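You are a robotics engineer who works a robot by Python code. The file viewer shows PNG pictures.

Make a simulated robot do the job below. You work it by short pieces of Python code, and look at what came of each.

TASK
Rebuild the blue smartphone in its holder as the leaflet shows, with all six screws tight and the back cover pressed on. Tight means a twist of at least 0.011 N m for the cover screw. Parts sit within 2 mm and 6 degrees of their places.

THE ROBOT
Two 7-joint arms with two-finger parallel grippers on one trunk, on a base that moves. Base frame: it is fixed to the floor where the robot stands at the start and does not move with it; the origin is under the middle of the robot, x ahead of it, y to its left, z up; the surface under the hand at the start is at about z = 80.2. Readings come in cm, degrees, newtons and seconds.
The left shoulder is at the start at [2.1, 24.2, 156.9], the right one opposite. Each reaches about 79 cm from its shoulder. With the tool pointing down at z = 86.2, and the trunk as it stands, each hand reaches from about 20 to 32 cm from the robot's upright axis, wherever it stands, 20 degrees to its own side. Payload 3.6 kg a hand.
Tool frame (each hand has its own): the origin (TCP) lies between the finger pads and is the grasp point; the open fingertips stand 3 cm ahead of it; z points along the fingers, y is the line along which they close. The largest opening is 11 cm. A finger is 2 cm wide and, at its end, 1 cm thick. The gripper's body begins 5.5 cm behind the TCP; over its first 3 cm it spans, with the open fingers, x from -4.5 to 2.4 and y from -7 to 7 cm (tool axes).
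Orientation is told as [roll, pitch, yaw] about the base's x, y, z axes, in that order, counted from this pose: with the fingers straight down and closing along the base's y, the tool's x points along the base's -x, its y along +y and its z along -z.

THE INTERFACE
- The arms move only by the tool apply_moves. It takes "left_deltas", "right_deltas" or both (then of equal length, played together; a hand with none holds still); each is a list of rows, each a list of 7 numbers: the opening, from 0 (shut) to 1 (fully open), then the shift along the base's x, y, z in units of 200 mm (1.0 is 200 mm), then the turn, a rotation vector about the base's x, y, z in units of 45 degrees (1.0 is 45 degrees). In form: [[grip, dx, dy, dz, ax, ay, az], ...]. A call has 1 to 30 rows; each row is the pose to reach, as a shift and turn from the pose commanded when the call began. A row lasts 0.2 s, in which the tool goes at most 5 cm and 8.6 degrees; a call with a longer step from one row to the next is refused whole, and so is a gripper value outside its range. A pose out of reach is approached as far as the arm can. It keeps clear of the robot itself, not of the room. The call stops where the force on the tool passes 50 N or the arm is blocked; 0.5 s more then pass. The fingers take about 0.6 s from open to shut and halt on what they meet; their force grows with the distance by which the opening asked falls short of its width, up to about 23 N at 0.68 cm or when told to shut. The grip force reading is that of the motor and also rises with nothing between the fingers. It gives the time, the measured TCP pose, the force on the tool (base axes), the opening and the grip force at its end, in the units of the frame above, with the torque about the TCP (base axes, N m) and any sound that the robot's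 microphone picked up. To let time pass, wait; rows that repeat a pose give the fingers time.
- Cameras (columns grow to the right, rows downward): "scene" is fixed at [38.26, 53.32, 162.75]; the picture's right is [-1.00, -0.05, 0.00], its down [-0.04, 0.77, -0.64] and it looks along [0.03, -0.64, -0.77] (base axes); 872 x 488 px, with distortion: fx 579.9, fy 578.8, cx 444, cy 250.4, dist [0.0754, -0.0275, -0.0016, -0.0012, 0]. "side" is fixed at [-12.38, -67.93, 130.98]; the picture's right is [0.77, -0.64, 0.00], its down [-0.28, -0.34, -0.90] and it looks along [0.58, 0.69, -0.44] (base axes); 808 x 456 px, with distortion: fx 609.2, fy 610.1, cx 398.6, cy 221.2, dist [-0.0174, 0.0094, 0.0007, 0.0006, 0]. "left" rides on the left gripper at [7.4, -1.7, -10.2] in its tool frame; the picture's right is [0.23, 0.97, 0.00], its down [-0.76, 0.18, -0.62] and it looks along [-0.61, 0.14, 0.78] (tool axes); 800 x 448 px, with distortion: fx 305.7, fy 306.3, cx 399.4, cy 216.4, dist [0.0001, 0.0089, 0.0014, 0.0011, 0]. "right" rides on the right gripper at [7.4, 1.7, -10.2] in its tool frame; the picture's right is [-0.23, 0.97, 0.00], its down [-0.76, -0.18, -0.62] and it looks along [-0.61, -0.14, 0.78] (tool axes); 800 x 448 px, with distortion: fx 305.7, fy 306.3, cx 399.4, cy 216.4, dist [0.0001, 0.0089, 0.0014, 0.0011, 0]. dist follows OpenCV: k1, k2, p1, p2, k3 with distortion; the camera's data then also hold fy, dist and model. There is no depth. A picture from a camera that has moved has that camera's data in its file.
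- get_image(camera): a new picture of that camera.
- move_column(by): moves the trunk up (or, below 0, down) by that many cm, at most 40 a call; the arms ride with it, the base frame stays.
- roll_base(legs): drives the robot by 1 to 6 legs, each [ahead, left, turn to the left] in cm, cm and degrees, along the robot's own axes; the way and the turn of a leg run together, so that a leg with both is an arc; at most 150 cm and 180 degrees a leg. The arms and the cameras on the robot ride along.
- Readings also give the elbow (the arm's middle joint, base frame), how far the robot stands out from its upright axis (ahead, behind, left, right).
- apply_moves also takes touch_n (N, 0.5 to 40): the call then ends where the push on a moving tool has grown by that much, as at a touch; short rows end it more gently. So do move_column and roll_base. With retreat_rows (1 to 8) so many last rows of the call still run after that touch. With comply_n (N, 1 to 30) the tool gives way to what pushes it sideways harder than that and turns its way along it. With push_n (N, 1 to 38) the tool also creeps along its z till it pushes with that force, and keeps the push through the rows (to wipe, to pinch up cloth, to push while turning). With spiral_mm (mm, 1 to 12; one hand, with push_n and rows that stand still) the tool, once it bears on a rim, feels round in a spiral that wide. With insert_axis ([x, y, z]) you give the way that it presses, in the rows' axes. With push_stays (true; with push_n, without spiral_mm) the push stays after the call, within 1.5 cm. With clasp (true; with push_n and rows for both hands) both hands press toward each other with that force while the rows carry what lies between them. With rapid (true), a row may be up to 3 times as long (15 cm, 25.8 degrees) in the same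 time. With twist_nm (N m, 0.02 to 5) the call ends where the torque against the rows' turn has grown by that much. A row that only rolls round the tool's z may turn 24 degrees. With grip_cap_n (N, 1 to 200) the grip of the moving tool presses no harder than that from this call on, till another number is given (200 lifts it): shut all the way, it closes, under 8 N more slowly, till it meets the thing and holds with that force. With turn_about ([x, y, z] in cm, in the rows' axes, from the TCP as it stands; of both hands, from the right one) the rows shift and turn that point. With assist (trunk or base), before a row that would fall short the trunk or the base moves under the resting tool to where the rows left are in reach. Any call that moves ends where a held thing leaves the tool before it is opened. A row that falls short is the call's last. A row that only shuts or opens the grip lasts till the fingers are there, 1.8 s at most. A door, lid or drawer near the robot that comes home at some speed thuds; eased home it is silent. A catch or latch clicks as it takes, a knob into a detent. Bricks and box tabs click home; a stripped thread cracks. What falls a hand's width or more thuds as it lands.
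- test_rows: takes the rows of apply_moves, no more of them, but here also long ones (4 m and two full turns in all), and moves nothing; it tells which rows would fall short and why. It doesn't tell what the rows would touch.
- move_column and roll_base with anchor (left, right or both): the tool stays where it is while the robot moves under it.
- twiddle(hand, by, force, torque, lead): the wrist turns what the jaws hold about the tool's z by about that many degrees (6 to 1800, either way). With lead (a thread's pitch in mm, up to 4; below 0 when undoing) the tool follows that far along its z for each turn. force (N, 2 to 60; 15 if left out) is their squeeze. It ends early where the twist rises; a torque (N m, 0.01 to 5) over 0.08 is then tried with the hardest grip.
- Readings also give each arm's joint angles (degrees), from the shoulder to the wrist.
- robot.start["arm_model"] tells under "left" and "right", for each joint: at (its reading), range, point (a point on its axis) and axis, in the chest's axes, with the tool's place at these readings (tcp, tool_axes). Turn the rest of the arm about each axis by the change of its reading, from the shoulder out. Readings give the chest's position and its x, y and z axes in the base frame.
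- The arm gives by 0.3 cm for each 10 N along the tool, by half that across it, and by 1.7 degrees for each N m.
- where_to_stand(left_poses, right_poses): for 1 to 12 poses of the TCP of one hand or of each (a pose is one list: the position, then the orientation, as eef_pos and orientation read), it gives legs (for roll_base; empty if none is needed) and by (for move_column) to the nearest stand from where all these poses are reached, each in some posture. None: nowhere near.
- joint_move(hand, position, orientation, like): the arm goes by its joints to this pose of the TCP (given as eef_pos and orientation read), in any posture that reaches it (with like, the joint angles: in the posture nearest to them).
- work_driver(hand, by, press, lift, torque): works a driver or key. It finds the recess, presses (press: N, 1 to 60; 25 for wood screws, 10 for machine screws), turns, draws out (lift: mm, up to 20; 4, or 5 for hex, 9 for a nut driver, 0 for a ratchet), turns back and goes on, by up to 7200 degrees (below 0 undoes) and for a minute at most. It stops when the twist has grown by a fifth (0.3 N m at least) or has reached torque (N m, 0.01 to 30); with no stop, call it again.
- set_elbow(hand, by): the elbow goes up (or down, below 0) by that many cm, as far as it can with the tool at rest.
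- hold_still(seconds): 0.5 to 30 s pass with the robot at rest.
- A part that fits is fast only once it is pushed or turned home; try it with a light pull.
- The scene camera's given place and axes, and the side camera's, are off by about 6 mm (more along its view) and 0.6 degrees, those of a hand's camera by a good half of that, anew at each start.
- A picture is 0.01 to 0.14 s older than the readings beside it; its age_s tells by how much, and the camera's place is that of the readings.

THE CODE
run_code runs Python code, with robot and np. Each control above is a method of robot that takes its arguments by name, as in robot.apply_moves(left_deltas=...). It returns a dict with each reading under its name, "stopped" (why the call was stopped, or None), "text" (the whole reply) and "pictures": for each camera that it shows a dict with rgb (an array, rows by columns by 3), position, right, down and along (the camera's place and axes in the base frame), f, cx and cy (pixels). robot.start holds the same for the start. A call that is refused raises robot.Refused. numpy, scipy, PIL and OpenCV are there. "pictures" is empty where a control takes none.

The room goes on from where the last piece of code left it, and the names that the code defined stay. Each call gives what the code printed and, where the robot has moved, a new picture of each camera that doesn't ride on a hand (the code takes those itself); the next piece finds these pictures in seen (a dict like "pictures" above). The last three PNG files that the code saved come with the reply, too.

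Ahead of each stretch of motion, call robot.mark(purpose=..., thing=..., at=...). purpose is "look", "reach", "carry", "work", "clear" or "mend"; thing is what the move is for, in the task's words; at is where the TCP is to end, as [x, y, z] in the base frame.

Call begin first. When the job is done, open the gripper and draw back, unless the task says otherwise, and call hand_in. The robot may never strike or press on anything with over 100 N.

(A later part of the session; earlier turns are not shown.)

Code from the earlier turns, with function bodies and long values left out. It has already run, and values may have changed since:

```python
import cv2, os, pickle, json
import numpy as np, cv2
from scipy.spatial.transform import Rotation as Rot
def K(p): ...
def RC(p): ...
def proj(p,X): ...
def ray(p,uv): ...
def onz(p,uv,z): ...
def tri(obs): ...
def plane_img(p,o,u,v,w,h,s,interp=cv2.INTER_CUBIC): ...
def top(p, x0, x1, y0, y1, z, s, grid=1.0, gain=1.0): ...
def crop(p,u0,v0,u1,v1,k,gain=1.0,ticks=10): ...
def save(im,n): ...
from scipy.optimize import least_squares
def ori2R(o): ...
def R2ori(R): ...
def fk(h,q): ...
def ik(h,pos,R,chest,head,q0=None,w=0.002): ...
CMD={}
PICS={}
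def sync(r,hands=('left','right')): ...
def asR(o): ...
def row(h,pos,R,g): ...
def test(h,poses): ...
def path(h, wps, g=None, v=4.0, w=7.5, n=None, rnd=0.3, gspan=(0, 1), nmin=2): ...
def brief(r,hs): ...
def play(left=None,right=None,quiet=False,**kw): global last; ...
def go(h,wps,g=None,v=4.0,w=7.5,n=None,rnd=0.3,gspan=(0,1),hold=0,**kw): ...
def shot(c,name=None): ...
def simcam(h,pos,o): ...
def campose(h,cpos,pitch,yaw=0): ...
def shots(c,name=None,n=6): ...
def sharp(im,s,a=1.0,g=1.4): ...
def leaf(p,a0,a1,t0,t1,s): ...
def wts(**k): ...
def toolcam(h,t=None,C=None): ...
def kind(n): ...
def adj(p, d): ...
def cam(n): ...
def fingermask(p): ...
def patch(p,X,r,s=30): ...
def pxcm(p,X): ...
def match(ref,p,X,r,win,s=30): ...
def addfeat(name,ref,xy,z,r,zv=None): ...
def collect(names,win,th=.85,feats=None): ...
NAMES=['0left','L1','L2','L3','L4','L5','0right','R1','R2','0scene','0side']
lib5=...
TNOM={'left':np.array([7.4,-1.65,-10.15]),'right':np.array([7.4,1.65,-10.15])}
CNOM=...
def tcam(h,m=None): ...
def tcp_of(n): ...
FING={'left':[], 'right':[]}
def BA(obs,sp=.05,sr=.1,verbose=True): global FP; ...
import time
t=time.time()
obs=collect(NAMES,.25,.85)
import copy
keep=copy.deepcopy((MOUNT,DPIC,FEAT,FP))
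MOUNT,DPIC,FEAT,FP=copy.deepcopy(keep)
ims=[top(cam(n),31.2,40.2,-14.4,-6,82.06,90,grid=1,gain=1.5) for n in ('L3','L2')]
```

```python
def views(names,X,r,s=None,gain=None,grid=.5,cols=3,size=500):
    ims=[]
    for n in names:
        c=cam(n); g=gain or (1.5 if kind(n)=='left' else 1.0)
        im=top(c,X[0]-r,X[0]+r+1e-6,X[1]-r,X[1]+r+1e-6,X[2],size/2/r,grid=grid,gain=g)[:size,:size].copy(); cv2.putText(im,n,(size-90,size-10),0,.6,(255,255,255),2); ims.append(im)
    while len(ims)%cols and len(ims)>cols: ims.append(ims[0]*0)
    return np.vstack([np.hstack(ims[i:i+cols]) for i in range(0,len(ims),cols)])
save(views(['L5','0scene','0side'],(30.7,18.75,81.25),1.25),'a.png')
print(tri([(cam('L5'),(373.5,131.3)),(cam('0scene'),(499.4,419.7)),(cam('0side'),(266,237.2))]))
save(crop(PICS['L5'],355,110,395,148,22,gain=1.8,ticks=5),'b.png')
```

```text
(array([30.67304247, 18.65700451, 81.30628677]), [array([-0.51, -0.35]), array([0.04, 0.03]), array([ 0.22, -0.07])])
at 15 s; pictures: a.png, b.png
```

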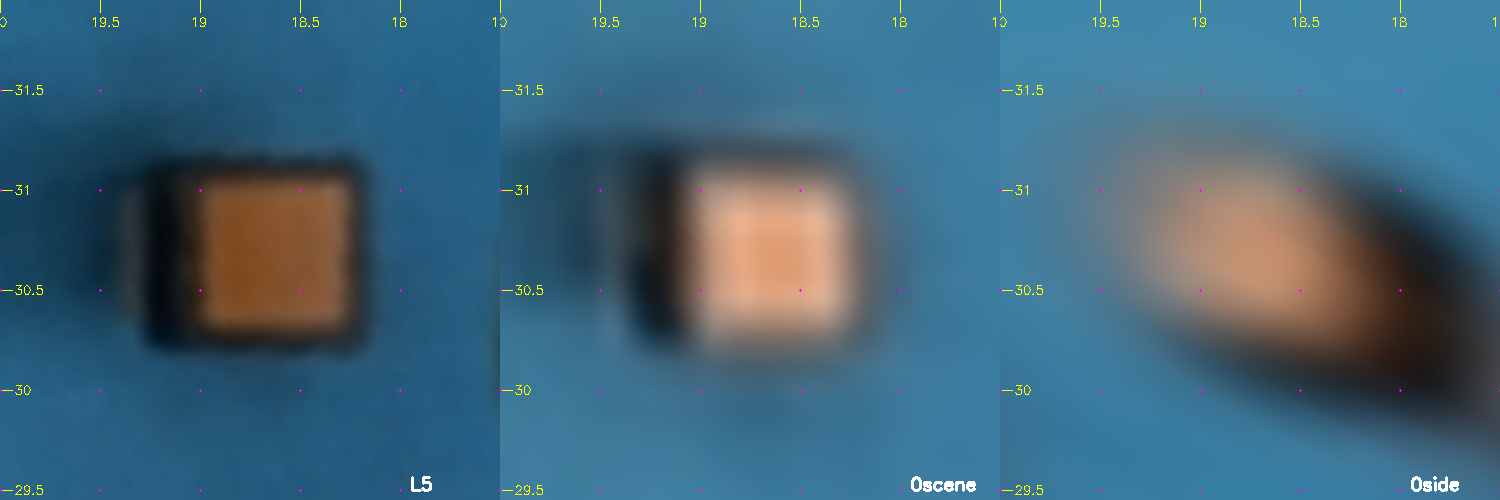

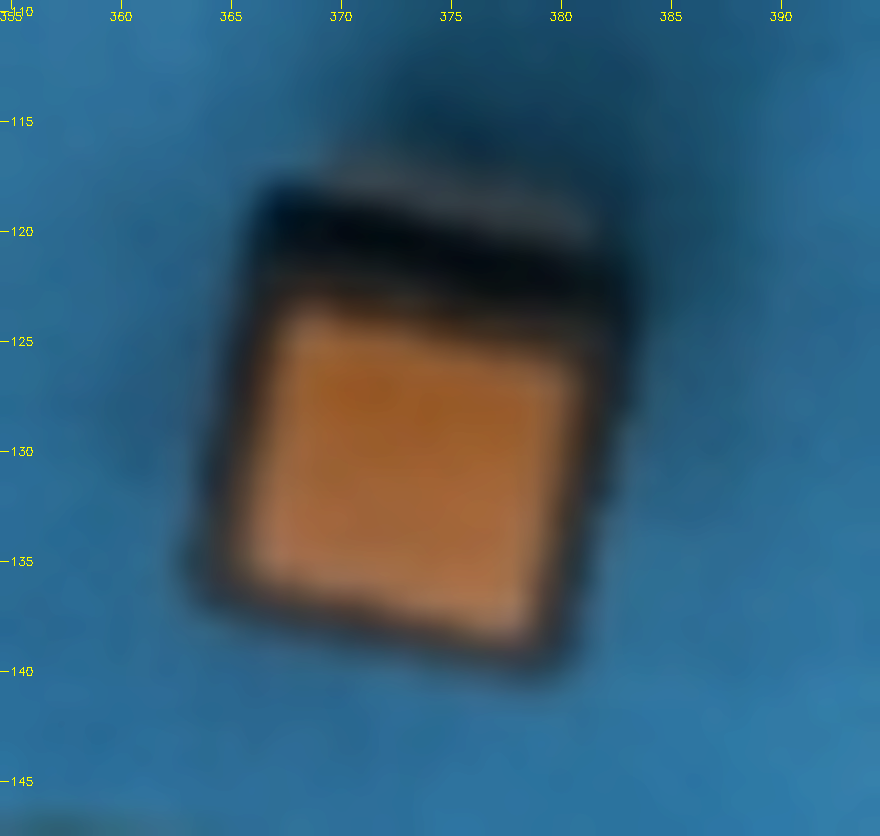

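```python
lib6=r'''
TNOM={'left':np.array([7.39,-1.68,-10.16]),'right':np.array([7.39,1.68,-10.16])}
def eefprior(n):
    # correction (camera axes) that would put the picture's camera where the TCP reading says
    p=PICS[n]; h=kind(n); R=ori2R(p['eef'][1]); M=Rot.from_matrix(RC(p)).as_matrix()
    pos=p['eef'][0]+R@TNOM[h]; M2=CNOM[h]@R.T
    return np.r_[M@(pos-p['position']),np.degrees(Rot.from_matrix(M@M2.T).as_rotvec())]
def zsearch(name,others,zs):
    f=FEAT[name]; ref=cam(f['ref']); best=[]
    for z in zs:
        X=onz(ref,f['uv'],z); A=patch(ref,X,f['r'],20); sc_=[]
        for n in others:
            if n==f['ref']: continue
            B=patch(cam(n),X,f['r'],20); sc_.append(cv2.matchTemplate(B,A,cv2.TM_CCOEFF_NORMED)[0,0] if B.std()>1 else 0)
        best.append(np.sum(np.clip(sc_,0,1)**6))
    z=zs[int(np.argmax(best))]; f['X']=onz(ref,f['uv'],z); return z,max(best)
OFF=set(); OBS=[]
def locate(n,th=.9,win=.3,verbose=True,keep=True):
    global OBS
    h=kind(n); pr=eefprior(n)/2; DPIC[n]=pr.copy()
    for it in range(2):
        c=cam(n); l=[]
        for fn,f in FEAT.items():
            if fn in OFF or f['ref']==n: continue
            ref=cam(f['ref']); X=onz(ref,f['uv'],f['X'][2])
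            if pxcm(c,X)<7: continue
            m=match(ref,c,X,f['r'],win if it==0 else .2)
            if m and m[1]>th: l.append((fn,X,m[0],max(.12,.12*pxcm(c,X)/pxcm(ref,X))))
        if not l: break
        X=np.array([a[1] for a in l]); U=np.array([a[2] for a in l]); sg=np.array([a[3] for a in l])[:,None]*1.5
        def res(d):
            e=(proj(adj(PICS[n],MOUNT[h]+d),X)-U)/sg; a=np.linalg.norm(e,axis=1,keepdims=True)
            return np.r_[(e*np.sqrt(np.log1p(a*a/2)*2/(a*a+1e-9))).ravel(),(d-pr)/([.04]*3+[.06]*3)]
        s=least_squares(res,DPIC[n]); DPIC[n]=s.x
    p,R=tcp_of(n)
    if l:
        e=np.linalg.norm(proj(cam(n),X)-U,axis=1)
        if keep: OBS=[o for o in OBS if o[0]!=n]+[(n,a[0],a[2]) for a,ee in zip(l,e) if ee<1.0]
    if verbose: print(n,'TCP',p.round(3),R2ori(R).round(2),'read',PICS[n]['eef'][0],'cmd',PICS[n]['cmd'][0].round(2),'feat',len(l),('med %.2f max %.2f'%(np.median(e),e.max())) if l else '')
    return p,R
NP=[0]
def look(h,tag=None,syn=True,**k):
    NP[0]+=1; n=h[0].upper()+'_%d'%NP[0]+(tag or ''); p=shots(h,n,2); p['hand']=h
    pose=locate(n,**k)
    if syn: CMD[h]=pose
    return n
def intool(n,X):
    p,R=tcp_of(n); return (np.asarray(X)-p)@R
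def fromtool(n,x):
    p,R=tcp_of(n); return p+np.asarray(x)@R.T
'''
open('lib6.py','w').write(lib6); exec(lib6)
for k in ('b1','b2','b3','b4','b5','b6','fc'): FEAT.pop(k)
for nm,xy in [('b1',(38.88,2.65)),('b2',(38.88,-1.15)),('b3',(38.87,-11.35)),('b4',(32.59,2.66)),('b5',(32.59,-1.14)),('b6',(32.59,-11.35))]: addfeat(nm,'L3',xy,82.3,.4,82.06)
for nm,xy,z,r in [('q1',(38.3,1.65),82.06,.5),('q2',(35.05,1.65),82.06,.45),('q3',(34.7,0.4),82.06,.45),('q4',(34.9,-1.7),82.06,.45),('q5',(36.45,-1.7),82.06,.45),('q6',(32.95,-1.85),82.06,.4),('q7',(38.4,-1.8),82.06,.35),
    ('q8',(35.0,-9.7),82.06,.45),('q9',(32.9,-9.55),82.06,.45),('q10',(38.4,-9.7),82.06,.45),('q11',(34.5,-12.2),82.06,.45),('q12',(36.8,-12.3),82.06,.35),('q13',(33.0,2.1),82.06,.3)]:
    addfeat(nm,'L3',xy,z,r,82.06)
oth=['L2','L3','L4','0left','0right','0scene','L5']
for nm,ref,xy,r in [('c1','L4',(40.45,2.0),.35),('c2','L4',(40.45,-.15),.35),('c3','L3',(40.45,-9.55),.35),('c4','L3',(40.45,-11.7),.35),('c5','L4',(37.8,4.3),.35),('c6','L4',(33.5,4.3),.35),('c7','L3',(37.8,-14.0),.35),('c8','L3',(33.5,-14.0),.35),('c9','L4',(31.0,2.0),.35)]:
    addfeat(nm,ref,xy,82.0,r,82.06); print(nm,zsearch(nm,oth,np.arange(81.4,82.6,.04)))
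for nm,xy,r in [('ped5',(36.15,9.6),1.1)]: addfeat(nm,'L2',xy,80.83,r)
for k in ('ped2','ped3','fx1','fx2','bq'):
    f=FEAT[k]; addfeat(k+'n','L5',f['X'][:2],f['X'][2],f['r'])
obs=collect(NAMES,.25,.88); s=BA(obs); OBS=list(obs)
for f in FEAT: print(f,FEAT[f]['X'].round(2),sum(o[1]==f for o in obs),end='; ')
print()
for n in ('L2','L3','L4','L5'): print(n,eefprior(n).round(3),DPIC[n].round(3))
```

```text
c1 (np.float64(82.0000000000001), np.float32(4.540242))
c2 (np.float64(82.0000000000001), np.float32(4.556476))
c3 (np.float64(81.9600000000001), np.float32(2.7817705))
c4 (np.float64(82.0000000000001), np.float32(2.8409214))
c5 (np.float64(81.9600000000001), np.float64(3.431561658139486))
c6 (np.float64(82.0000000000001), np.float64(2.2347482815496886))
c7 (np.float64(81.9600000000001), np.float64(1.6884907839425274))
c8 (np.float64(81.9600000000001), np.float64(1.4338163895320668))
c9 (np.float64(81.88000000000008), np.float64(1.0221195892238857))
cost 53.1 n 267 FP [0.967 0.086 3.001]
left [ 0.221 -0.203 -0.169 -0.292  0.221  0.098]
right [-0.188  0.204  0.017  0.08   0.132  0.228]
scene [ 0.496  0.517 -0.847  0.024  0.46   0.086]
side [-0.051  0.232  0.272 -0.115  0.236  0.361]
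L2 51 med 0.07 max 0.36 [-0.021  0.03  -0.009 -0.069 -0.051 -0.039]
0left 28 med 0.07 max 0.29 [ 0.034  0.024  0.016 -0.075  0.067  0.037]
L3 48 med 0.08 max 0.52 [-0.044 -0.035 -0.064  0.032 -0.019  0.007]
L4 24 med 0.07 max 0.33 [-0.007 -0.016  0.06   0.01  -0.001 -0.102]
0right 15 med 0.11 max 0.39 [-0.008 -0.03  -0.023  0.098  0.059 -0.062]
0scene 43 med 0.17 max 0.94 []
0side 33 med 0.17 max 0.99 []
L1 11 med 0.09 max 0.23 [ 0.072 -0.042  0.006  0.077  0.099  0.041]
R1 3 med 0.07 max 0.07 [ 0.008  0.043  0.025 -0.1   -0.044  0.089]
L5 10 med 0.12 max 0.35 [ 0.056  0.038 -0.006 -0.013  0.039  0.061]
R2 1 med 0.02 max 0.02 [-0.005 -0.007 -0.001  0.009 -0.004 -0.008]
fleft 10 med 0.28 max 0.46 []
hs1 [40.44  4.13 81.06] 6; hs2 [ 40.47 -13.84  81.01] 4; tp1 [45.97  1.42 80.91] 7; tp2 [45.68 -2.33 80.89] 7; tp3 [52.09  1.   80.88] 7; tp4 [51.88 -2.73 80.89] 5; tpq [50.45 -1.42 80.91] 8; flash [ 49.96 -16.06  80.95] 7; lens [ 48.02 -16.66  81.08] 6; bq [46.92 14.77 81.31] 5; bt [49.11 17.16 81.32] 6; ped1 [42.17  7.64 80.82] 7; ped2 [36.16 15.1  80.83] 5; ped3 [36.17 21.18 80.82] 5; spk [37.63 10.11 80.57] 4; coil [49.04  7.98 80.94] 8; worn [ 37.65 -30.09  80.56] 6; ys1 [ 33.04 -17.79  81.39] 2; ys2 [ 33.03 -20.36  81.45] 2; ys3 [ 33.03 -22.96  81.44] 2; fx1 [41.71 11.98 81.26] 4; fx2 [41.68 21.22 81.28] 5; pk1 [33.8   1.35 82.06] 5; pk2 [33.79 -0.27 82.06] 5; pk3 [ 33.7  -11.2   82.04] 4; pk4 [36.45  1.73 82.07] 5; pk5 [ 36.82 -10.02  82.07] 3; pk6 [35.81 -1.87 82.01] 5; hs3 [30.91  4.17 81.06] 3; ped4 [30.73 22.69 80.85] 3; b1 [38.82  2.61 82.21] 2; b2 [38.77 -1.19 82.3 ] 0; b3 [ 38.76 -11.26  82.3 ] 0; b4 [32.57  2.57 82.3 ] 0; b5 [32.57 -1.18 82.3 ] 0; b6 [ 32.57 -11.26  82.3 ] 0; q1 [38.3   1.67 82.06] 6; q2 [35.05  1.67 82.06] 5; q3 [34.7   0.43 82.07] 5; q4 [34.92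 -1.67 82.02] 5; q5 [36.47 -1.68 82.05] 4; q6 [32.97 -1.81 82.  ] 2; q7 [38.38 -1.79 82.14] 2; q8 [35.02 -9.69 81.98] 5; q9 [32.93 -9.58 81.85] 2; q10 [38.44 -9.68 82.01] 4; q11 [ 34.52 -12.18  82.03] 3; q12 [ 36.78 -12.23  82.14] 4; q13 [33.02  2.12 82.06] 4; c1 [40.48  1.98 81.99] 6; c2 [40.48 -0.15 82.01] 6; c3 [40.5  -9.55 81.95] 5; c4 [ 40.48 -11.69  82.01] 5; c5 [37.83  4.28 81.97] 5; c6 [33.53  4.29 81.99] 4; c7 [ 37.84 -14.03  81.95] 5; c8 [ 33.53 -14.07  81.85] 4; c9 [30.99  1.91 81.82] 2; ped5 [36.18  9.63 80.78] 4; ped2n [36.15 15.09 80.84] 0; ped3n [36.16 21.18 80.83] 5; fx1n [41.7  11.99 81.27] 3; fx2n [41.7  21.21 81.27] 4; bqn [46.92 14.77 81.31] 5; 
L2 [-0.133  0.039 -0.004  0.02   0.027 -0.116] [-0.021  0.03  -0.009 -0.069 -0.051 -0.039]
L3 [-0.184  0.037 -0.031  0.012  0.032 -0.08 ] [-0.044 -0.035 -0.064  0.032 -0.019  0.007]
L4 [-0.073  0.043  0.008 -0.102  0.079 -0.162] [-0.007 -0.016  0.06   0.01  -0.001 -0.102]
L5 [ 0.02   0.084 -0.02   0.016  0.096  0.046] [ 0.056  0.038 -0.006 -0.013  0.039  0.061]
at 15 s; pictures: none, as the robot has not moved
```

```python
lib7=r'''
from scipy.ndimage import map_coordinates
def samp(c,X,ch=None):
    uv=proj(c,X); f=c['rgb'].astype(float)
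    if ch is None: f=f.mean(2)
    else: f=f@np.asarray(ch,float)
    return map_coordinates(f,[uv[...,1],uv[...,0]],order=3,mode='nearest')
def edge(c,A,B,pol,w=.15,ch=None,nseg=2):
    # offsets (to the left of A->B, seen from above) of the strongest edge of that polarity, per segment
    A=np.array(A,float);B=np.array(B,float); d=(B-A)/np.linalg.norm(B-A); nn=np.array([-d[1],d[0],0]); nn/=np.linalg.norm(nn); o=np.arange(-w-.06,w+.0601,.005); out=[]
    for k in range(nseg):
        t=np.linspace(k/nseg,(k+1)/nseg,12); X=A+t[:,None,None]*(B-A)+o[None,:,None]*nn
        pr=samp(c,X,ch).mean(0); g=np.gradient(cv2.GaussianBlur(pr[None],(0,0),2.5)[0]); g=np.abs(g) if pol==0 else g*pol
        i=12+np.argmax(g[12:-12]); lo=hi=i
        while lo>0 and g[lo-1]>.5*g[i]: lo-=1
        while hi<len(g)-1 and g[hi+1]>.5*g[i]: hi+=1
        ww=g[lo:hi+1]-.5*g[i]; off=(o[lo:hi+1]*ww).sum()/ww.sum(); out.append((A+(k+.5)/nseg*(B-A)+off*nn,g[i]))
    return out
def fitrect(c,cen,size,ang,pol,w=.15,ch=None,sides='+x -x +y -y',frac=.7,it=2,verbose=True):
    # pol: +1 if brighter outside. returns centre, size, angle
    cen=np.array(cen,float); size=np.array(size,float)
    for _ in range(it):
        a=np.radians(ang); ex=np.array([np.cos(a),np.sin(a),0]); ey=np.array([-np.sin(a),np.cos(a),0]); A=[];b=[]
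        for s in sides.split():
            sg=1 if s[0]=='+' else -1; i=0 if s[1]=='x' else 1; nn=(ex,ey)[i]*sg; d=np.array([nn[1],-nn[0],0]); L=size[1-i]*frac/2; m=cen+nn*size[i]/2
            for P_,g in edge(c,m-d*L,m+d*L,pol,w,ch):
                t=(P_-m)@d; r=np.zeros(5); r[:2]=nn[:2]; r[2+i]=.5; r[4]=t; A.append(r); b.append((P_-m)@nn)
        A=np.array(A);b=np.array(b); x=np.linalg.solve(A.T@A+np.diag([1e-6,1e-6,1e-3,1e-3,1e-4]),A.T@b); rs=np.abs(A@x-b).max()
        cen[:2]+=x[:2]; size+=x[2:4]; ang+=np.degrees(x[4]); w=min(w,.1)
    if verbose: print('rect',cen.round(3),size.round(3),round(ang,2),'res',round(rs,3))
    return cen,size,ang
'''
open('lib7.py','w').write(lib7); exec(lib7)
PK=dict(ear=((37.37,2.3),(1.63,1.03),'+x -x +y -y'),fc=((35.78,2.3),(1.04,1.04),'+x -x +y -y'),mb=((36.67,0),(3.63,3.11),'-x +y +x'),c1=((33.78,1.35),(1.63,1.63),'+x -x +y -y'),c2=((33.78,-.3),(1.25,1.25),'+x -x +y -y'),
 spk=((37.67,-11.18),(1.53,2.73),'+x -x +y -y'),usb=((35.67,-11.18),(2.0,2.73),'+x -x -y'),mot=((33.72,-11.23),(1.24,1.24),'+x -x +y -y'),ch=((35.76,-5.7),(1.35,7),'+x -x'))
for k,(c,sz,sd_) in PK.items():
    print(k)
    for n in ('L3','L4','L2'):
        if n=='L4' and k in('spk','usb','mot'): continue
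        fitrect(cam(n),c+(82.06,),sz,0,1,.1,sides=sd_)
print('part')
fitrect(cam('L5'),(30.69,18.66,81.28),(.75,.75),0,-1,.12,ch=[1,0,-1])
fitrect(cam('L5'),(30.69,18.66,81.28),(.92,.92),0,1,.1,ch=[0,0,1],sides='+x -x -y')
print(tcp_of('L5')[0])
pickle.dump((MOUNT,DPIC,FEAT,FP,OBS),open('map0.pkl','wb'))
```

```text
ear
rect [37.363  2.302 82.06 ] [1.651 1.059] 0.17 res 0.003
rect [37.363  2.332 82.06 ] [1.65 1.09] 0.35 res 0.002
rect [37.362  2.308 82.06 ] [1.619 1.061] -0.65 res 0.003
fc
rect [35.762  2.303 82.06 ] [1.05  1.053] -0.14 res 0.004
rect [35.769  2.31  82.06 ] [1.048 1.038] -0.52 res 0.003
rect [35.76   2.311 82.06 ] [1.032 1.049] -1.02 res 0.005
mb
rect [3.6662e+01 2.8000e-02 8.2060e+01] [3.638 3.11 ] -0.03 res 0.001
rect [3.6664e+01 3.4000e-02 8.2060e+01] [3.643 3.11 ] -0.04 res 0.0
rect [3.6663e+01 3.0000e-02 8.2060e+01] [3.65 3.11] 0.05 res 0.002
c1
rect [33.772  1.361 82.06 ] [1.658 1.649] -0.18 res 0.002
rect [33.773  1.369 82.06 ] [1.642 1.639] -0.25 res 0.002
rect [33.768  1.365 82.06 ] [1.646 1.642] 1.13 res 0.008
c2
rect [33.77  -0.284 82.06 ] [1.263 1.254] 0.54 res 0.001
rect [33.771 -0.271 82.06 ] [1.247 1.235] -0.24 res 0.004
rect [33.769 -0.284 82.06 ] [1.254 1.235] -0.15 res 0.006
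spk
rect [ 37.634 -11.173  82.06 ] [1.542 2.749] -0.13 res 0.004
rect [ 37.656 -11.188  82.06 ] [1.556 2.753] 0.41 res 0.006
usb
rect [ 35.645 -11.179  82.06 ] [2.048 2.73 ] -0.01 res 0.002
rect [ 35.654 -11.199  82.06 ] [2.039 2.73 ] 0.28 res 0.002
mot
rect [ 33.708 -11.213  82.06 ] [1.248 1.248] -0.5 res 0.001
rect [ 33.71  -11.228  82.06 ] [1.247 1.243] -0.06 res 0.006
ch
rect [35.716 -5.7   82.06 ] [1.37 7.  ] -0.02 res 0.0
rect [35.727 -5.7   82.06 ] [1.354 7.   ] -0.1 res 0.001
rect [35.727 -5.7   82.06 ] [1.363 7.   ] -0.05 res 0.002
part
rect [30.693 18.64  81.28 ] [0.832 0.78 ] -0.59 res 0.005
rect [30.692 18.648 81.28 ] [0.978 0.92 ] -0.82 res 0.005
[31.97759082 17.87728041 86.85422828]
at 15 s; pictures: none, as the robot has not moved
```

```python
PLACE=dict(ear=(37.363,2.305),fc=(35.763,2.305),mb=(36.663,0.03),c1=(33.771,1.363),c2=(33.77,-0.281),spk=(37.645,-11.18),usb=(35.655,-11.185),mot=(33.709,-11.22),flex=(35.72,-5.7))
CMD['left']=tcp_of('L5')
go('left',[((30.69,18.25,85.3),-90),((30.69,18.25,84.06),-90)],g=0.17,v=1.5)
n=look('left')
save(crop(PICS[n],330,100,470,230,8,gain=1.8),'a.png')
print(intool(n,[30.692,18.655,81.28]))
fitrect(cam(n),(30.69,18.66,81.28),(.8,.8),0,-1,.12,ch=[1,0,-1])
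```

```text
left t 16.8 pos [30.77, 18.16, 84.0] ori [-0.1, 0.4, -89.9] F [0.4, -0.7, 0.4] gap 1.89 gF 0.1 q [-13, 51, -40, 123, 51, -90, 1]
  >> left joints allow a turn about the tool's z of: [190.0, -190.0]
L_1 TCP [30.669 18.173 84.081] [-1.000e-02  3.800e-01 -8.991e+01] read [30.77 18.16 84.  ] cmd [30.69 18.25 84.06] feat 8 med 0.14 max 0.21
[0.46346919 0.02472627 2.80421282]
rect [30.708 18.623 81.28 ] [0.807 0.782] -0.95 res 0.005
at 17 s; pictures: scene, side, a.png
```

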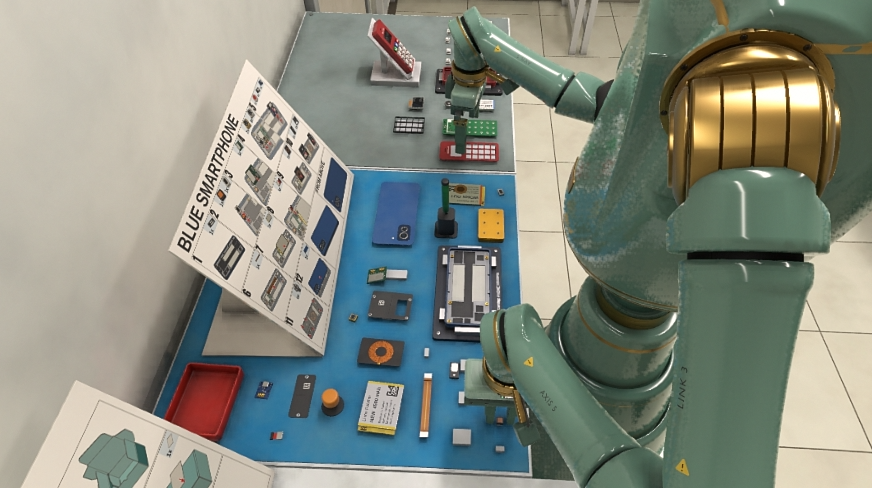

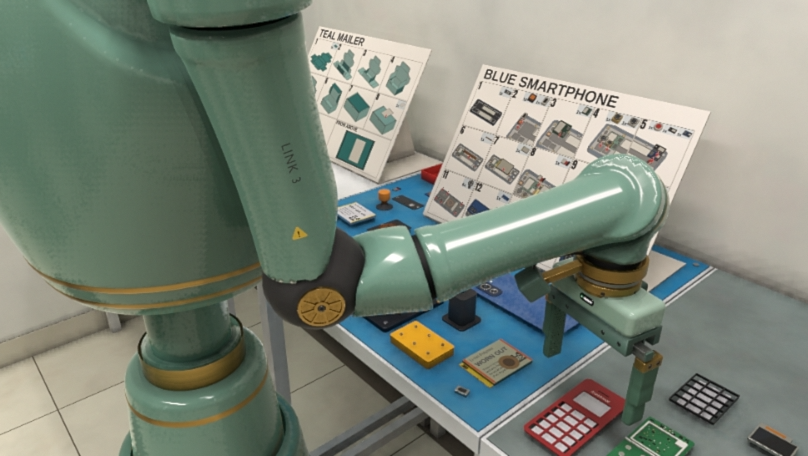

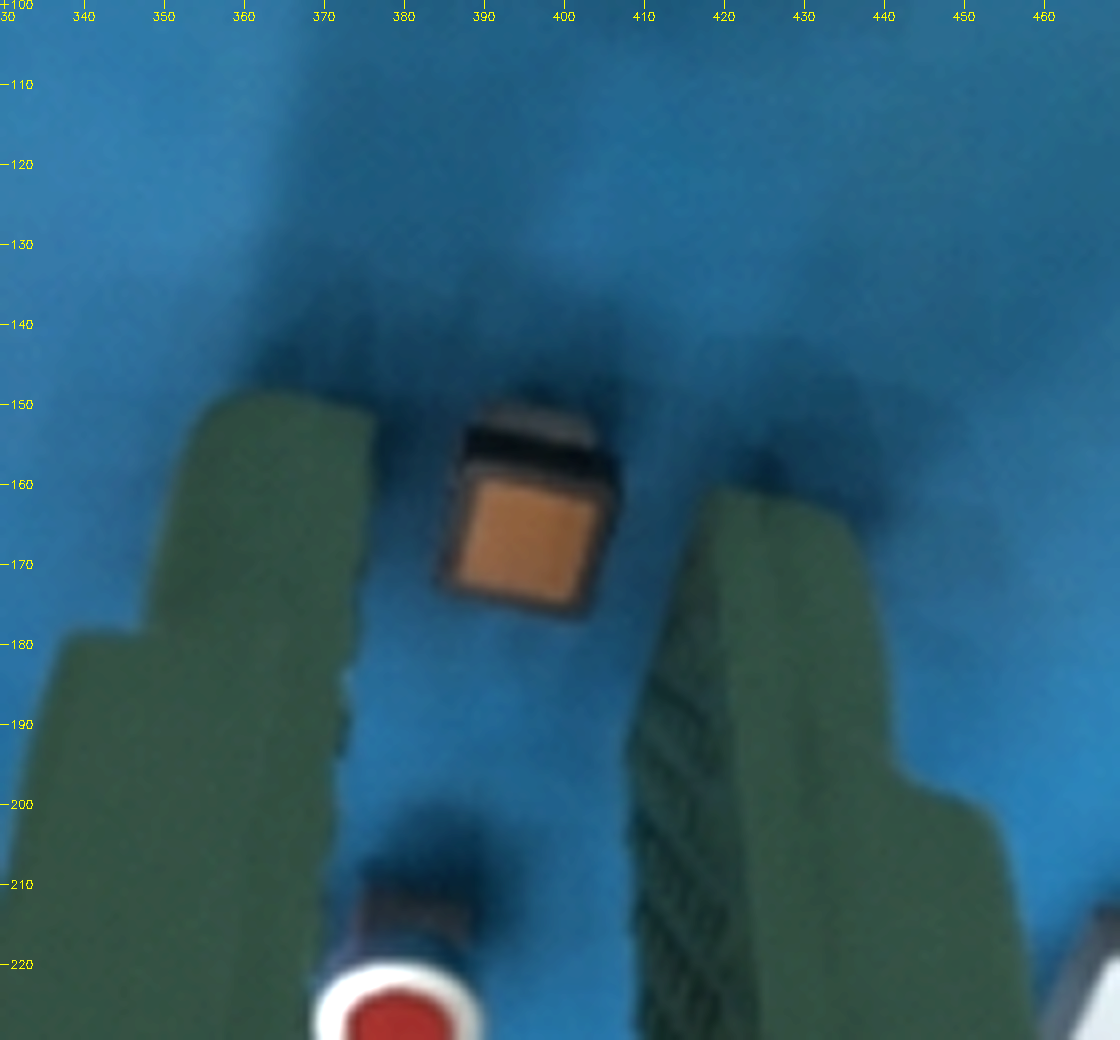

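```python
p,R=CMD['left']
go('left',[((30.70,18.19,84.05),[0,0,-90.3])],n=2)
r=play(left=[(CMD['left'][0],CMD['left'][1],0.0)],grip_cap_n=8)
n=look('left')
save(crop(PICS[n],330,100,470,230,8,gain=1.8),'a.png')
c=fitrect(cam(n),(30.69,18.64,81.29),(.8,.8),0,-1,.12,ch=[1,0,-1]); print(intool(n,c[0]))
```

```text
left t 17.6 pos [30.8, 18.15, 83.99] ori [0.1, -0.3, -90.4] F [0.3, 0.2, 0.3] gap 1.89 gF 0.1 q [-13, 51, -40, 123, 51, -89, 0]
  >> left joints allow a turn about the tool's z of: [190.0, -190.0]
  left t 18.5 pos [30.65, 18.1, 83.89] ori [0.0, -0.3, -90.4] F [-0.4, -0.2, 0.1] gap 0.92 gF 12.9 q [-13, 51, -40, 123, 51, -89, 0]
  >> left_mean force: [0.01, -0.03, 0.23]
  >> right_mean force: [-0.2, -0.1, -0.17]
  >> left joints allow a turn about the tool's z of: [190.0, -190.0]
L_2 TCP [30.742 18.146 84.059] [ 3.000e-02 -2.600e-01 -9.044e+01] read [30.65 18.1  83.89] cmd [30.7  18.19 84.05] feat 9 med 0.16 max 0.36
rect [30.735 18.643 81.29 ] [0.73  0.805] -1.26 res 0.004
[ 0.50946303 -0.01241784  2.7663668 ]
at 19 s; pictures: scene, side, a.png
```

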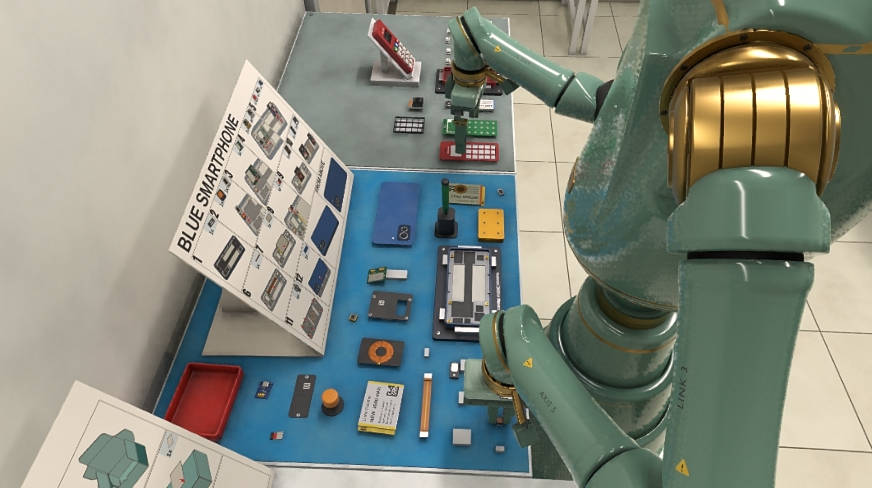

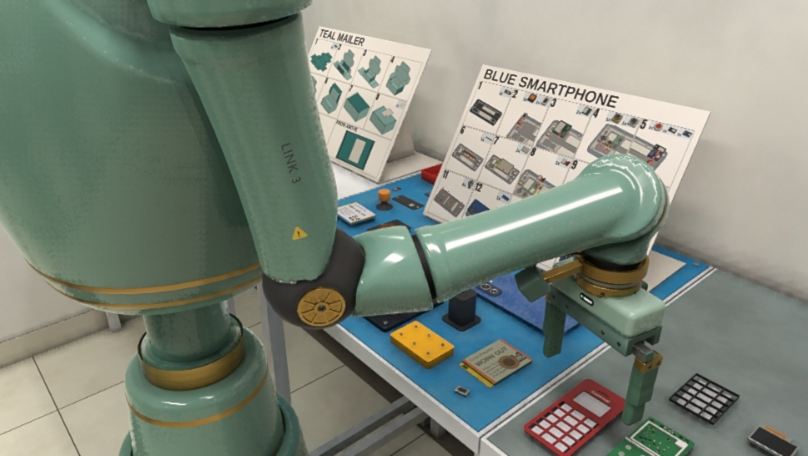

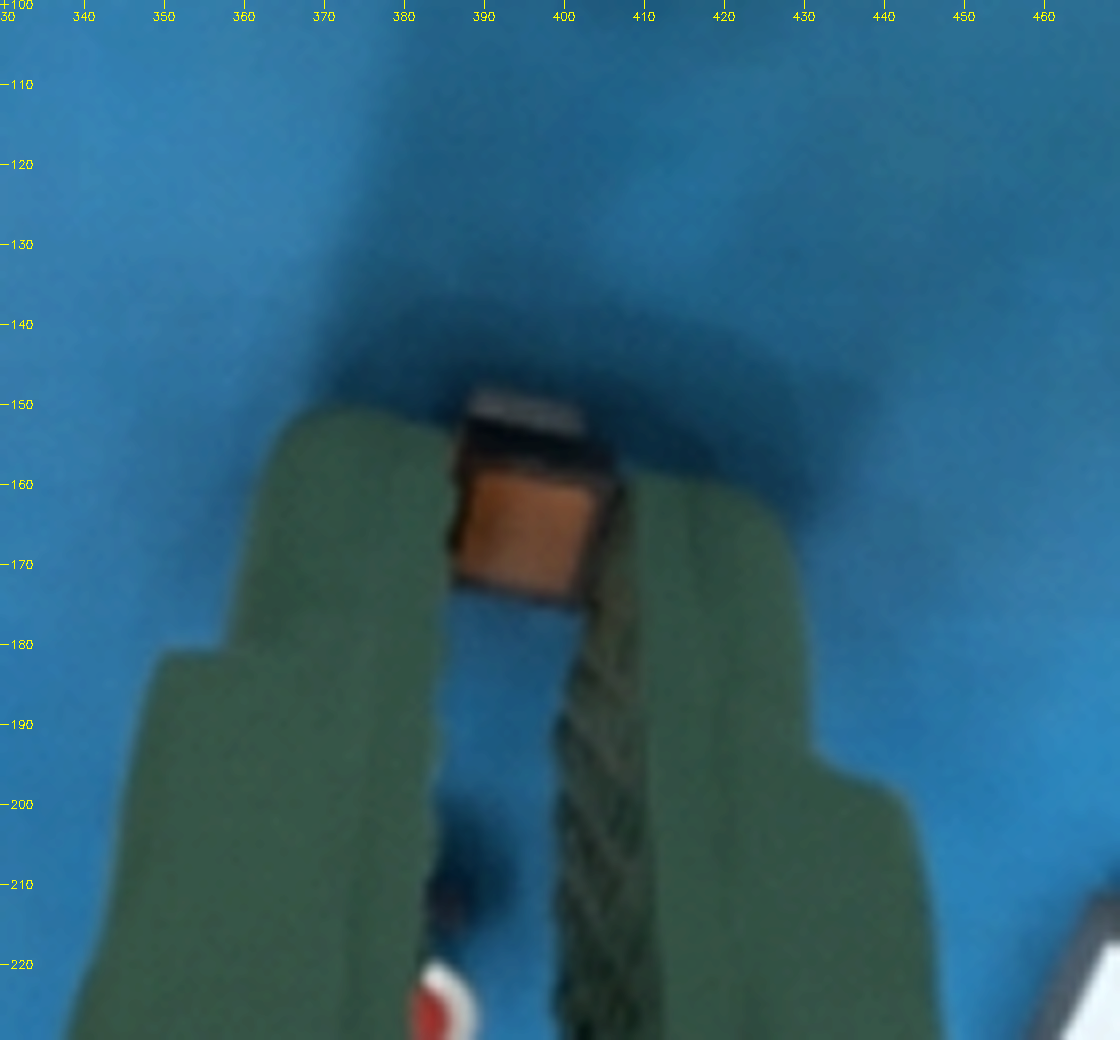

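```python
H=dict(top=np.array([0.505,-0.003,2.77]),h=.45)
def over(xy,ztop,yaw,off=None):
    R=asR(yaw); return np.array([xy[0],xy[1],ztop])-R@(H['top'] if off is None else off),R
tg=over(PLACE['fc'],82.06+.3+.45,-90); print(tg[0])
robot.mark(purpose='carry',thing='front camera',at=[35.76,1.8,85.1])
p0=CMD['left'][0]
go('left',[(p0+[0,0,3.2],-90),(tg[0]+[0,0,2],-90),tg],v=3,hold=2)
n=look('left')
save(crop(PICS[n],330,100,470,230,8,gain=1.8),'a.png')
X=fromtool(n,H['top']); c=fitrect(cam(n),X,(.8,.8),0,-1,.12,ch=[1,0,-1]); print(X,intool(n,c[0]))
```

```text
[35.766  1.8   85.58 ]
  left t 21.0 pos [35.74, 1.72, 85.61] ori [-0.2, 0.0, -89.9] F [0.2, -0.9, -0.8] gap 0.92 gF 12.2 q [7, 23, -49, 111, 58, -118, 15]
  >> left_mean force: [-0.33, 0.0, -0.05]
  >> right_mean force: [0.46, -0.21, 0.11]
  >> left joints allow a turn about the tool's z of: [210.0, -110.0]
L_3 TCP [35.793  1.714 85.54 ] [-2.000e-01  3.000e-02 -8.993e+01] read [35.74  1.72 85.61] cmd [35.77  1.8  85.58] feat 16 med 0.27 max 0.77
rect [35.78   2.262 82.77 ] [0.731 0.72 ] -0.08 res 0.001
[35.77948158  2.2197363  82.76994668] [ 5.47760549e-01 -2.54924248e-03  2.77001772e+00]
at 21 s; pictures: scene, side, a.png
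```

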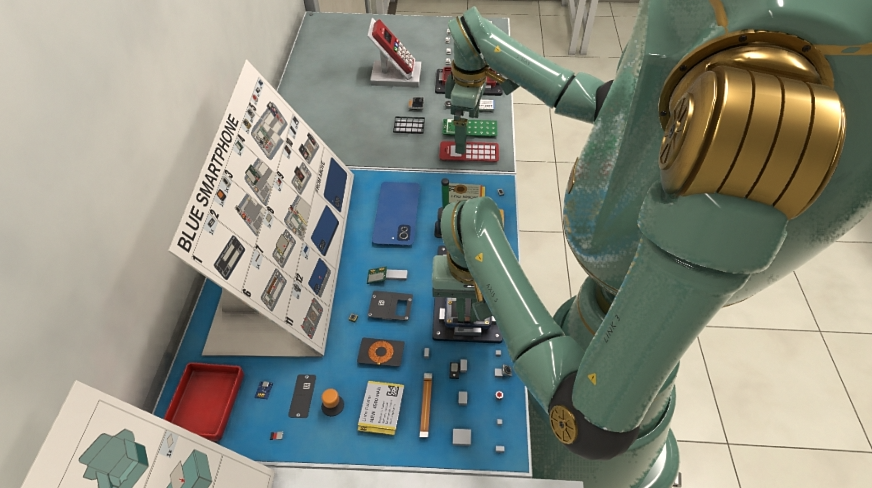

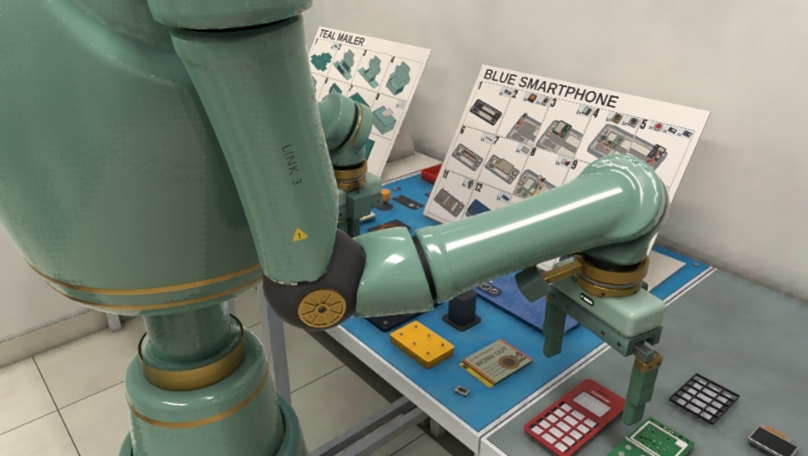

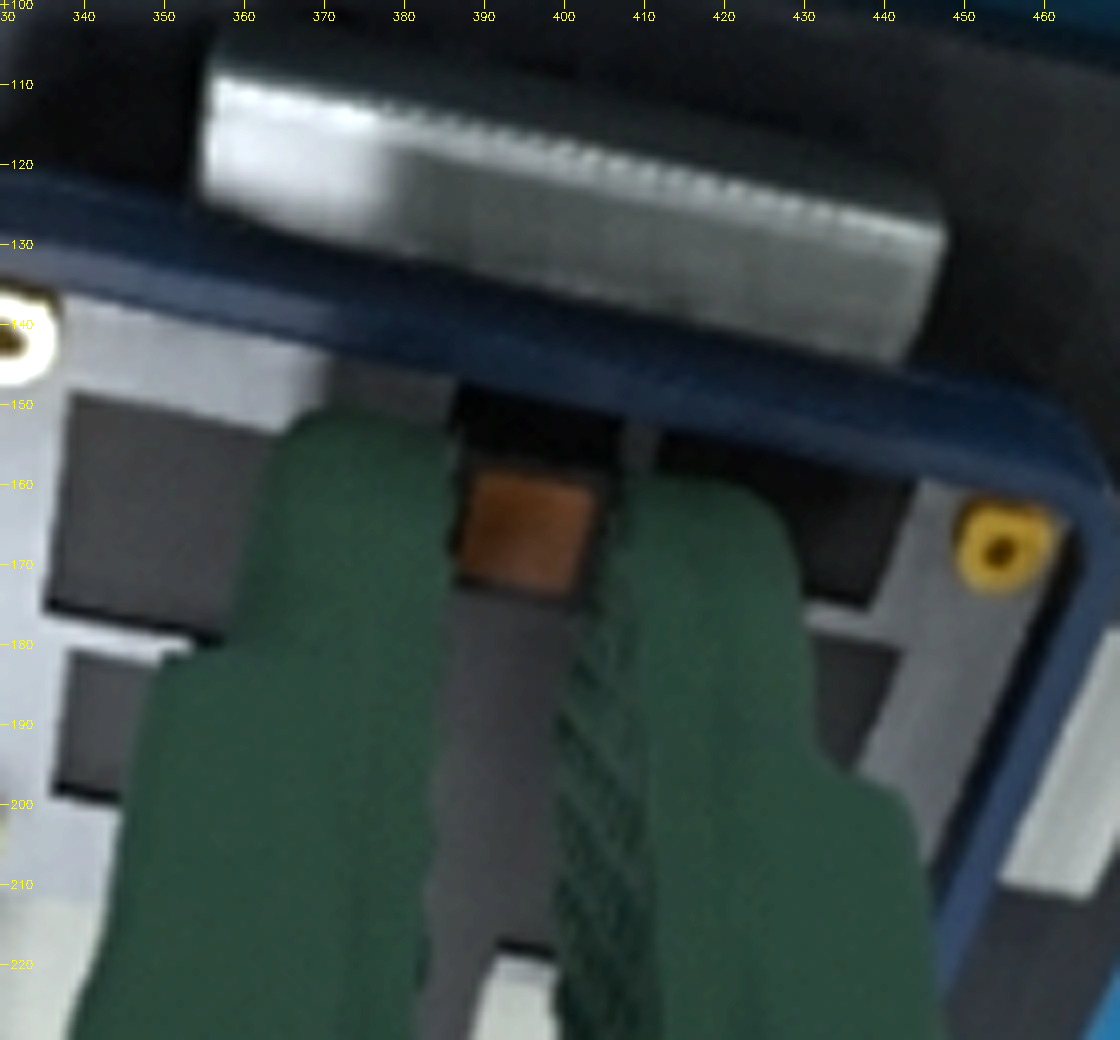

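```python
lib8=r'''
EDGES={}
def addrect(name,cen,size,z,pol,sides='+x -x +y -y',ang=0,m=.12,L=.45):
    a=np.radians(ang); ex=np.array([np.cos(a),np.sin(a),0]); ey=np.array([-np.sin(a),np.cos(a),0]); c=np.array([cen[0],cen[1],z]); l=[]
    for s in sides.split():
        sg=1 if s[0]=='+' else -1; i=0 if s[1]=='x' else 1; nn=(ex,ey)[i]*sg; d=np.array([nn[1],-nn[0],0]); h=size[1-i]/2-m; k=max(1,int(round(2*h/L))); t=np.linspace(-h,h,k+1)
        for j in range(k): l.append((c+nn*size[i]/2+d*t[j],c+nn*size[i]/2+d*t[j+1],pol))
    EDGES.setdefault(name,[]).extend(l)
def handmask(n,extra=None):
    h=kind(n); g=PICS[n]['gap']; t=tcam(h); m=np.zeros(PICS[n]['rgb'].shape[:2],np.uint8)
    def hull(X): cv2.fillConvexPoly(m,cv2.convexHull(np.round(proj(t,np.array(X))).astype(np.int32)),1)
    for s in(-1,1):
        hull([[x,s*(g/2+y),z] for x in(-1.05,1.05) for y in(0,1.15) for z in(3.02,-4)])
        hull([[x,s*(g/2+y),z] for x in(-1.15,1.15) for y in(0,1.75) for z in(.6,-4)])
    hull([[x,y,z] for x in(-4.5,2.45) for y in(-7,7) for z in(-5.3,-6)]); m[275:]=1
    if extra is not None: hull(extra)
    return cv2.dilate(m,np.ones((5,5),np.uint8))
def heldbox():
    if not H or 'size' not in H: return None
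    a,b=H['size']; return [H['top']+[x*a/2,y*b/2,z] for x in(-1,1) for y in(-1,1) for z in(0,H['h'])]
def locate(n,th=.9,win=.3,verbose=True,keep=True,held=True):
    global OBS,LASTE
    h=kind(n); pr=eefprior(n)/2; DPIC[n]=pr.copy(); mask=handmask(n,heldbox() if held and H.get('hand','left')==h else None); HH,WW=mask.shape
    def free(c,X):
        uv=np.round(proj(c,X)).astype(int)
        return (uv[:,0].min()>2 and uv[:,0].max()<WW-3 and uv[:,1].min()>2 and uv[:,1].max()<HH-3) and not mask[uv[:,1],uv[:,0]].any()
    l=[];E=[]
    for it in range(3):
        c=cam(n); l=[]; E=[]
        for fn,f in FEAT.items():
            if fn in OFF or f['ref']==n: continue
            ref=cam(f['ref']); X=onz(ref,f['uv'],f['X'][2]); r=f['r']*.85
            if not free(c,X+np.array([[a*r,b*r,0] for a in(-1,0,1) for b in(-1,0,1)])) or pxcm(c,X)<7: continue
            m=match(ref,c,X,f['r'],win if it==0 else .2)
            if m and m[1]>th: l.append((fn,X,m[0],max(.14,.14*pxcm(c,X)/pxcm(ref,X))*1.5*(1+(1-m[1])*10)))
        if it>0:
            for en,segs in EDGES.items():
                if en in OFF: continue
                for A,B,pol in segs:
                    d=(B-A)/np.linalg.norm(B-A); nn=np.array([-d[1],d[0],0])
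                    if not free(c,np.array([A+nn*.1,A-nn*.1,B+nn*.1,B-nn*.1,(A+B)/2])) or pxcm(c,A)<10: continue
                    P_,g=edge(c,A,B,pol,.08,None,1)[0]
                    if g>.6:
                        uv=proj(c,[A,B]); t=(uv[1]-uv[0]); t/=np.linalg.norm(t); E.append((en,(A+B)/2,proj(c,P_),np.array([-t[1],t[0]])))
        if not l and not E: continue
        X=np.array([a[1] for a in l]).reshape(-1,3); U=np.array([a[2] for a in l]).reshape(-1,2); sg=np.array([a[3] for a in l]).reshape(-1,1)
        XE=np.array([a[1] for a in E]).reshape(-1,3); UE=np.array([a[2] for a in E]).reshape(-1,2); NE=np.array([a[3] for a in E]).reshape(-1,2)
        def res(d):
            c=adj(PICS[n],MOUNT[h]+d); e=(proj(c,X)-U)/sg; a=np.linalg.norm(e,axis=1,keepdims=True); e2=((proj(c,XE)-UE)*NE).sum(1)/.2
            return np.r_[(e*np.sqrt(np.log1p(a*a/2)*2/(a*a+1e-9))).ravel(),e2*np.sqrt(np.log1p(e2*e2/2)*2/(e2*e2+1e-9)),(d-pr)/([.045]*3+[.06]*3)]
        s=least_squares(res,DPIC[n]); DPIC[n]=s.x
    p,R=tcp_of(n); txt=''
    if l:
        e=np.linalg.norm(proj(cam(n),X)-U,axis=1); txt+=' med %.2f max %.2f'%(np.median(e),e.max())
        if keep: OBS=[o for o in OBS if o[0]!=n]+[(n,a[0],a[2]) for a,ee in zip(l,e) if ee<1.0]
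    if E:
        e=np.abs(((proj(cam(n),XE)-UE)*NE).sum(1)); txt+=' | edges %d med %.2f max %.2f'%(len(E),np.median(e),e.max())
    LASTE=(l,E)
    if verbose: print(n,'TCP',p.round(3),np.round(R2ori(R),2).tolist(),'read',PICS[n]['eef'][0],'cmd',PICS[n]['cmd'][0].round(2),'feat',len(l),txt)
    return p,R
def overlay(n,box,k=8,gain=1.8,lines=()):
    im=crop(PICS[n],*box,k,gain=gain); c=cam(n)
    for L,col in lines:
        uv=(proj(c,np.array(L))-box[:2]+.5)*k; cv2.polylines(im,[np.round(uv*16).astype(np.int32)],True,col,1,cv2.LINE_AA,4)
    return im
def rectpts(cen,size,z,ang=0):
    a=np.radians(ang); ex=np.array([np.cos(a),np.sin(a),0]); ey=np.array([-np.sin(a),np.cos(a),0])
    return [np.array([cen[0],cen[1],z])+ex*size[0]/2*i+ey*size[1]/2*j for i,j in((1,1),(1,-1),(-1,-1),(-1,1))]
np.set_printoptions(suppress=True)
'''
open('lib8.py','w').write(lib8); exec(lib8)
PSZ=dict(ear=(1.65,1.05),fc=(1.05,1.05),mb=(3.64,3.11),c1=(1.65,1.65),c2=(1.25,1.25),spk=(1.55,2.75),usb=(2.05,2.75),mot=(1.25,1.25))
for k,sd_ in dict(ear='+x -x -y',fc='+x -x -y',mb='+x -x +y',c1='+x -x +y -y',c2='+x -x +y -y',spk='+x -x +y -y',usb='+x -x -y',mot='+x -x +y -y').items(): addrect('e_'+k,PLACE[k],PSZ[k],82.06,1,sd_)
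H['size']=(.95,.95)
for m in ('L3','L4'):
    D=DPIC[m].copy(); print(tcp_of(m)[0]); locate(m,keep=False,held=False); DPIC[m]=D
CMD['left']=locate(n)
print([(a[0],np.round(proj(cam(n),a[1])-a[2],2).tolist()) for a in LASTE[0]])
X=fromtool(n,H['top']); c=fitrect(cam(n),X,(.73,.73),0,-1,.1,ch=[1,0,0]); print(intool(n,c[0]))
c=fitrect(cam('L_2'),fromtool('L_2',H['top']),(.73,.73),0,-1,.1,ch=[1,0,0]); print(intool('L_2',c[0]))
save(overlay(n,(300,110,470,230),8,2,[(rectpts(PLACE[k],PSZ[k],82.06),(255,0,0)) for k in PSZ]),'a.png')
```

```text
[38.61409966 -4.90860415 90.00810101]
L3 TCP [38.617 -4.907 90.022] [0.09, 0.04, -15.18] read [38.69 -5.04 90.03] cmd [38.69 -5.04 90.03] feat 20  med 0.17 max 0.88 | edges 91 med 0.06 max 1.62
[35.98209262  2.18052502 88.89848104]
L4 TCP [35.975  2.182 88.905] [-0.02, 0.08, -79.87] read [35.95  2.13 88.99] cmd [36.  2. 89.] feat 15  med 0.17 max 0.48 | edges 53 med 0.04 max 1.04
L_3 TCP [35.79   1.714 85.554] [-0.21, 0.02, -89.92] read [35.74  1.72 85.61] cmd [35.77  1.8  85.58] feat 14  med 0.32 max 0.75 | edges 7 med 0.08 max 0.09
[('hs1', [-0.01, -0.35]), ('tp1', [0.13, -0.35]), ('tp2', [-0.08, -0.27]), ('tp3', [-0.06, -0.24]), ('tp4', [-0.31, -0.28]), ('tpq', [-0.07, -0.01]), ('ped1', [0.27, 0.1]), ('coil', [-0.39, 0.09]), ('hs3', [0.13, -0.08]), ('c1', [-0.03, 0.04]), ('c2', [0.13, 0.11]), ('c5', [-0.34, 0.56]), ('c6', [-0.1, -0.74]), ('c9', [0.31, -0.36])]
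rect [35.786  2.256 82.784] [0.707 0.718] 0.03 res 0.003
[0.54128113 0.00718882 2.76997331]
rect [30.756 18.669 81.286] [0.706 0.734] -0.36 res 0.005
[0.5361626  0.00817725 2.76986499]
at 21 s; pictures: a.png
```

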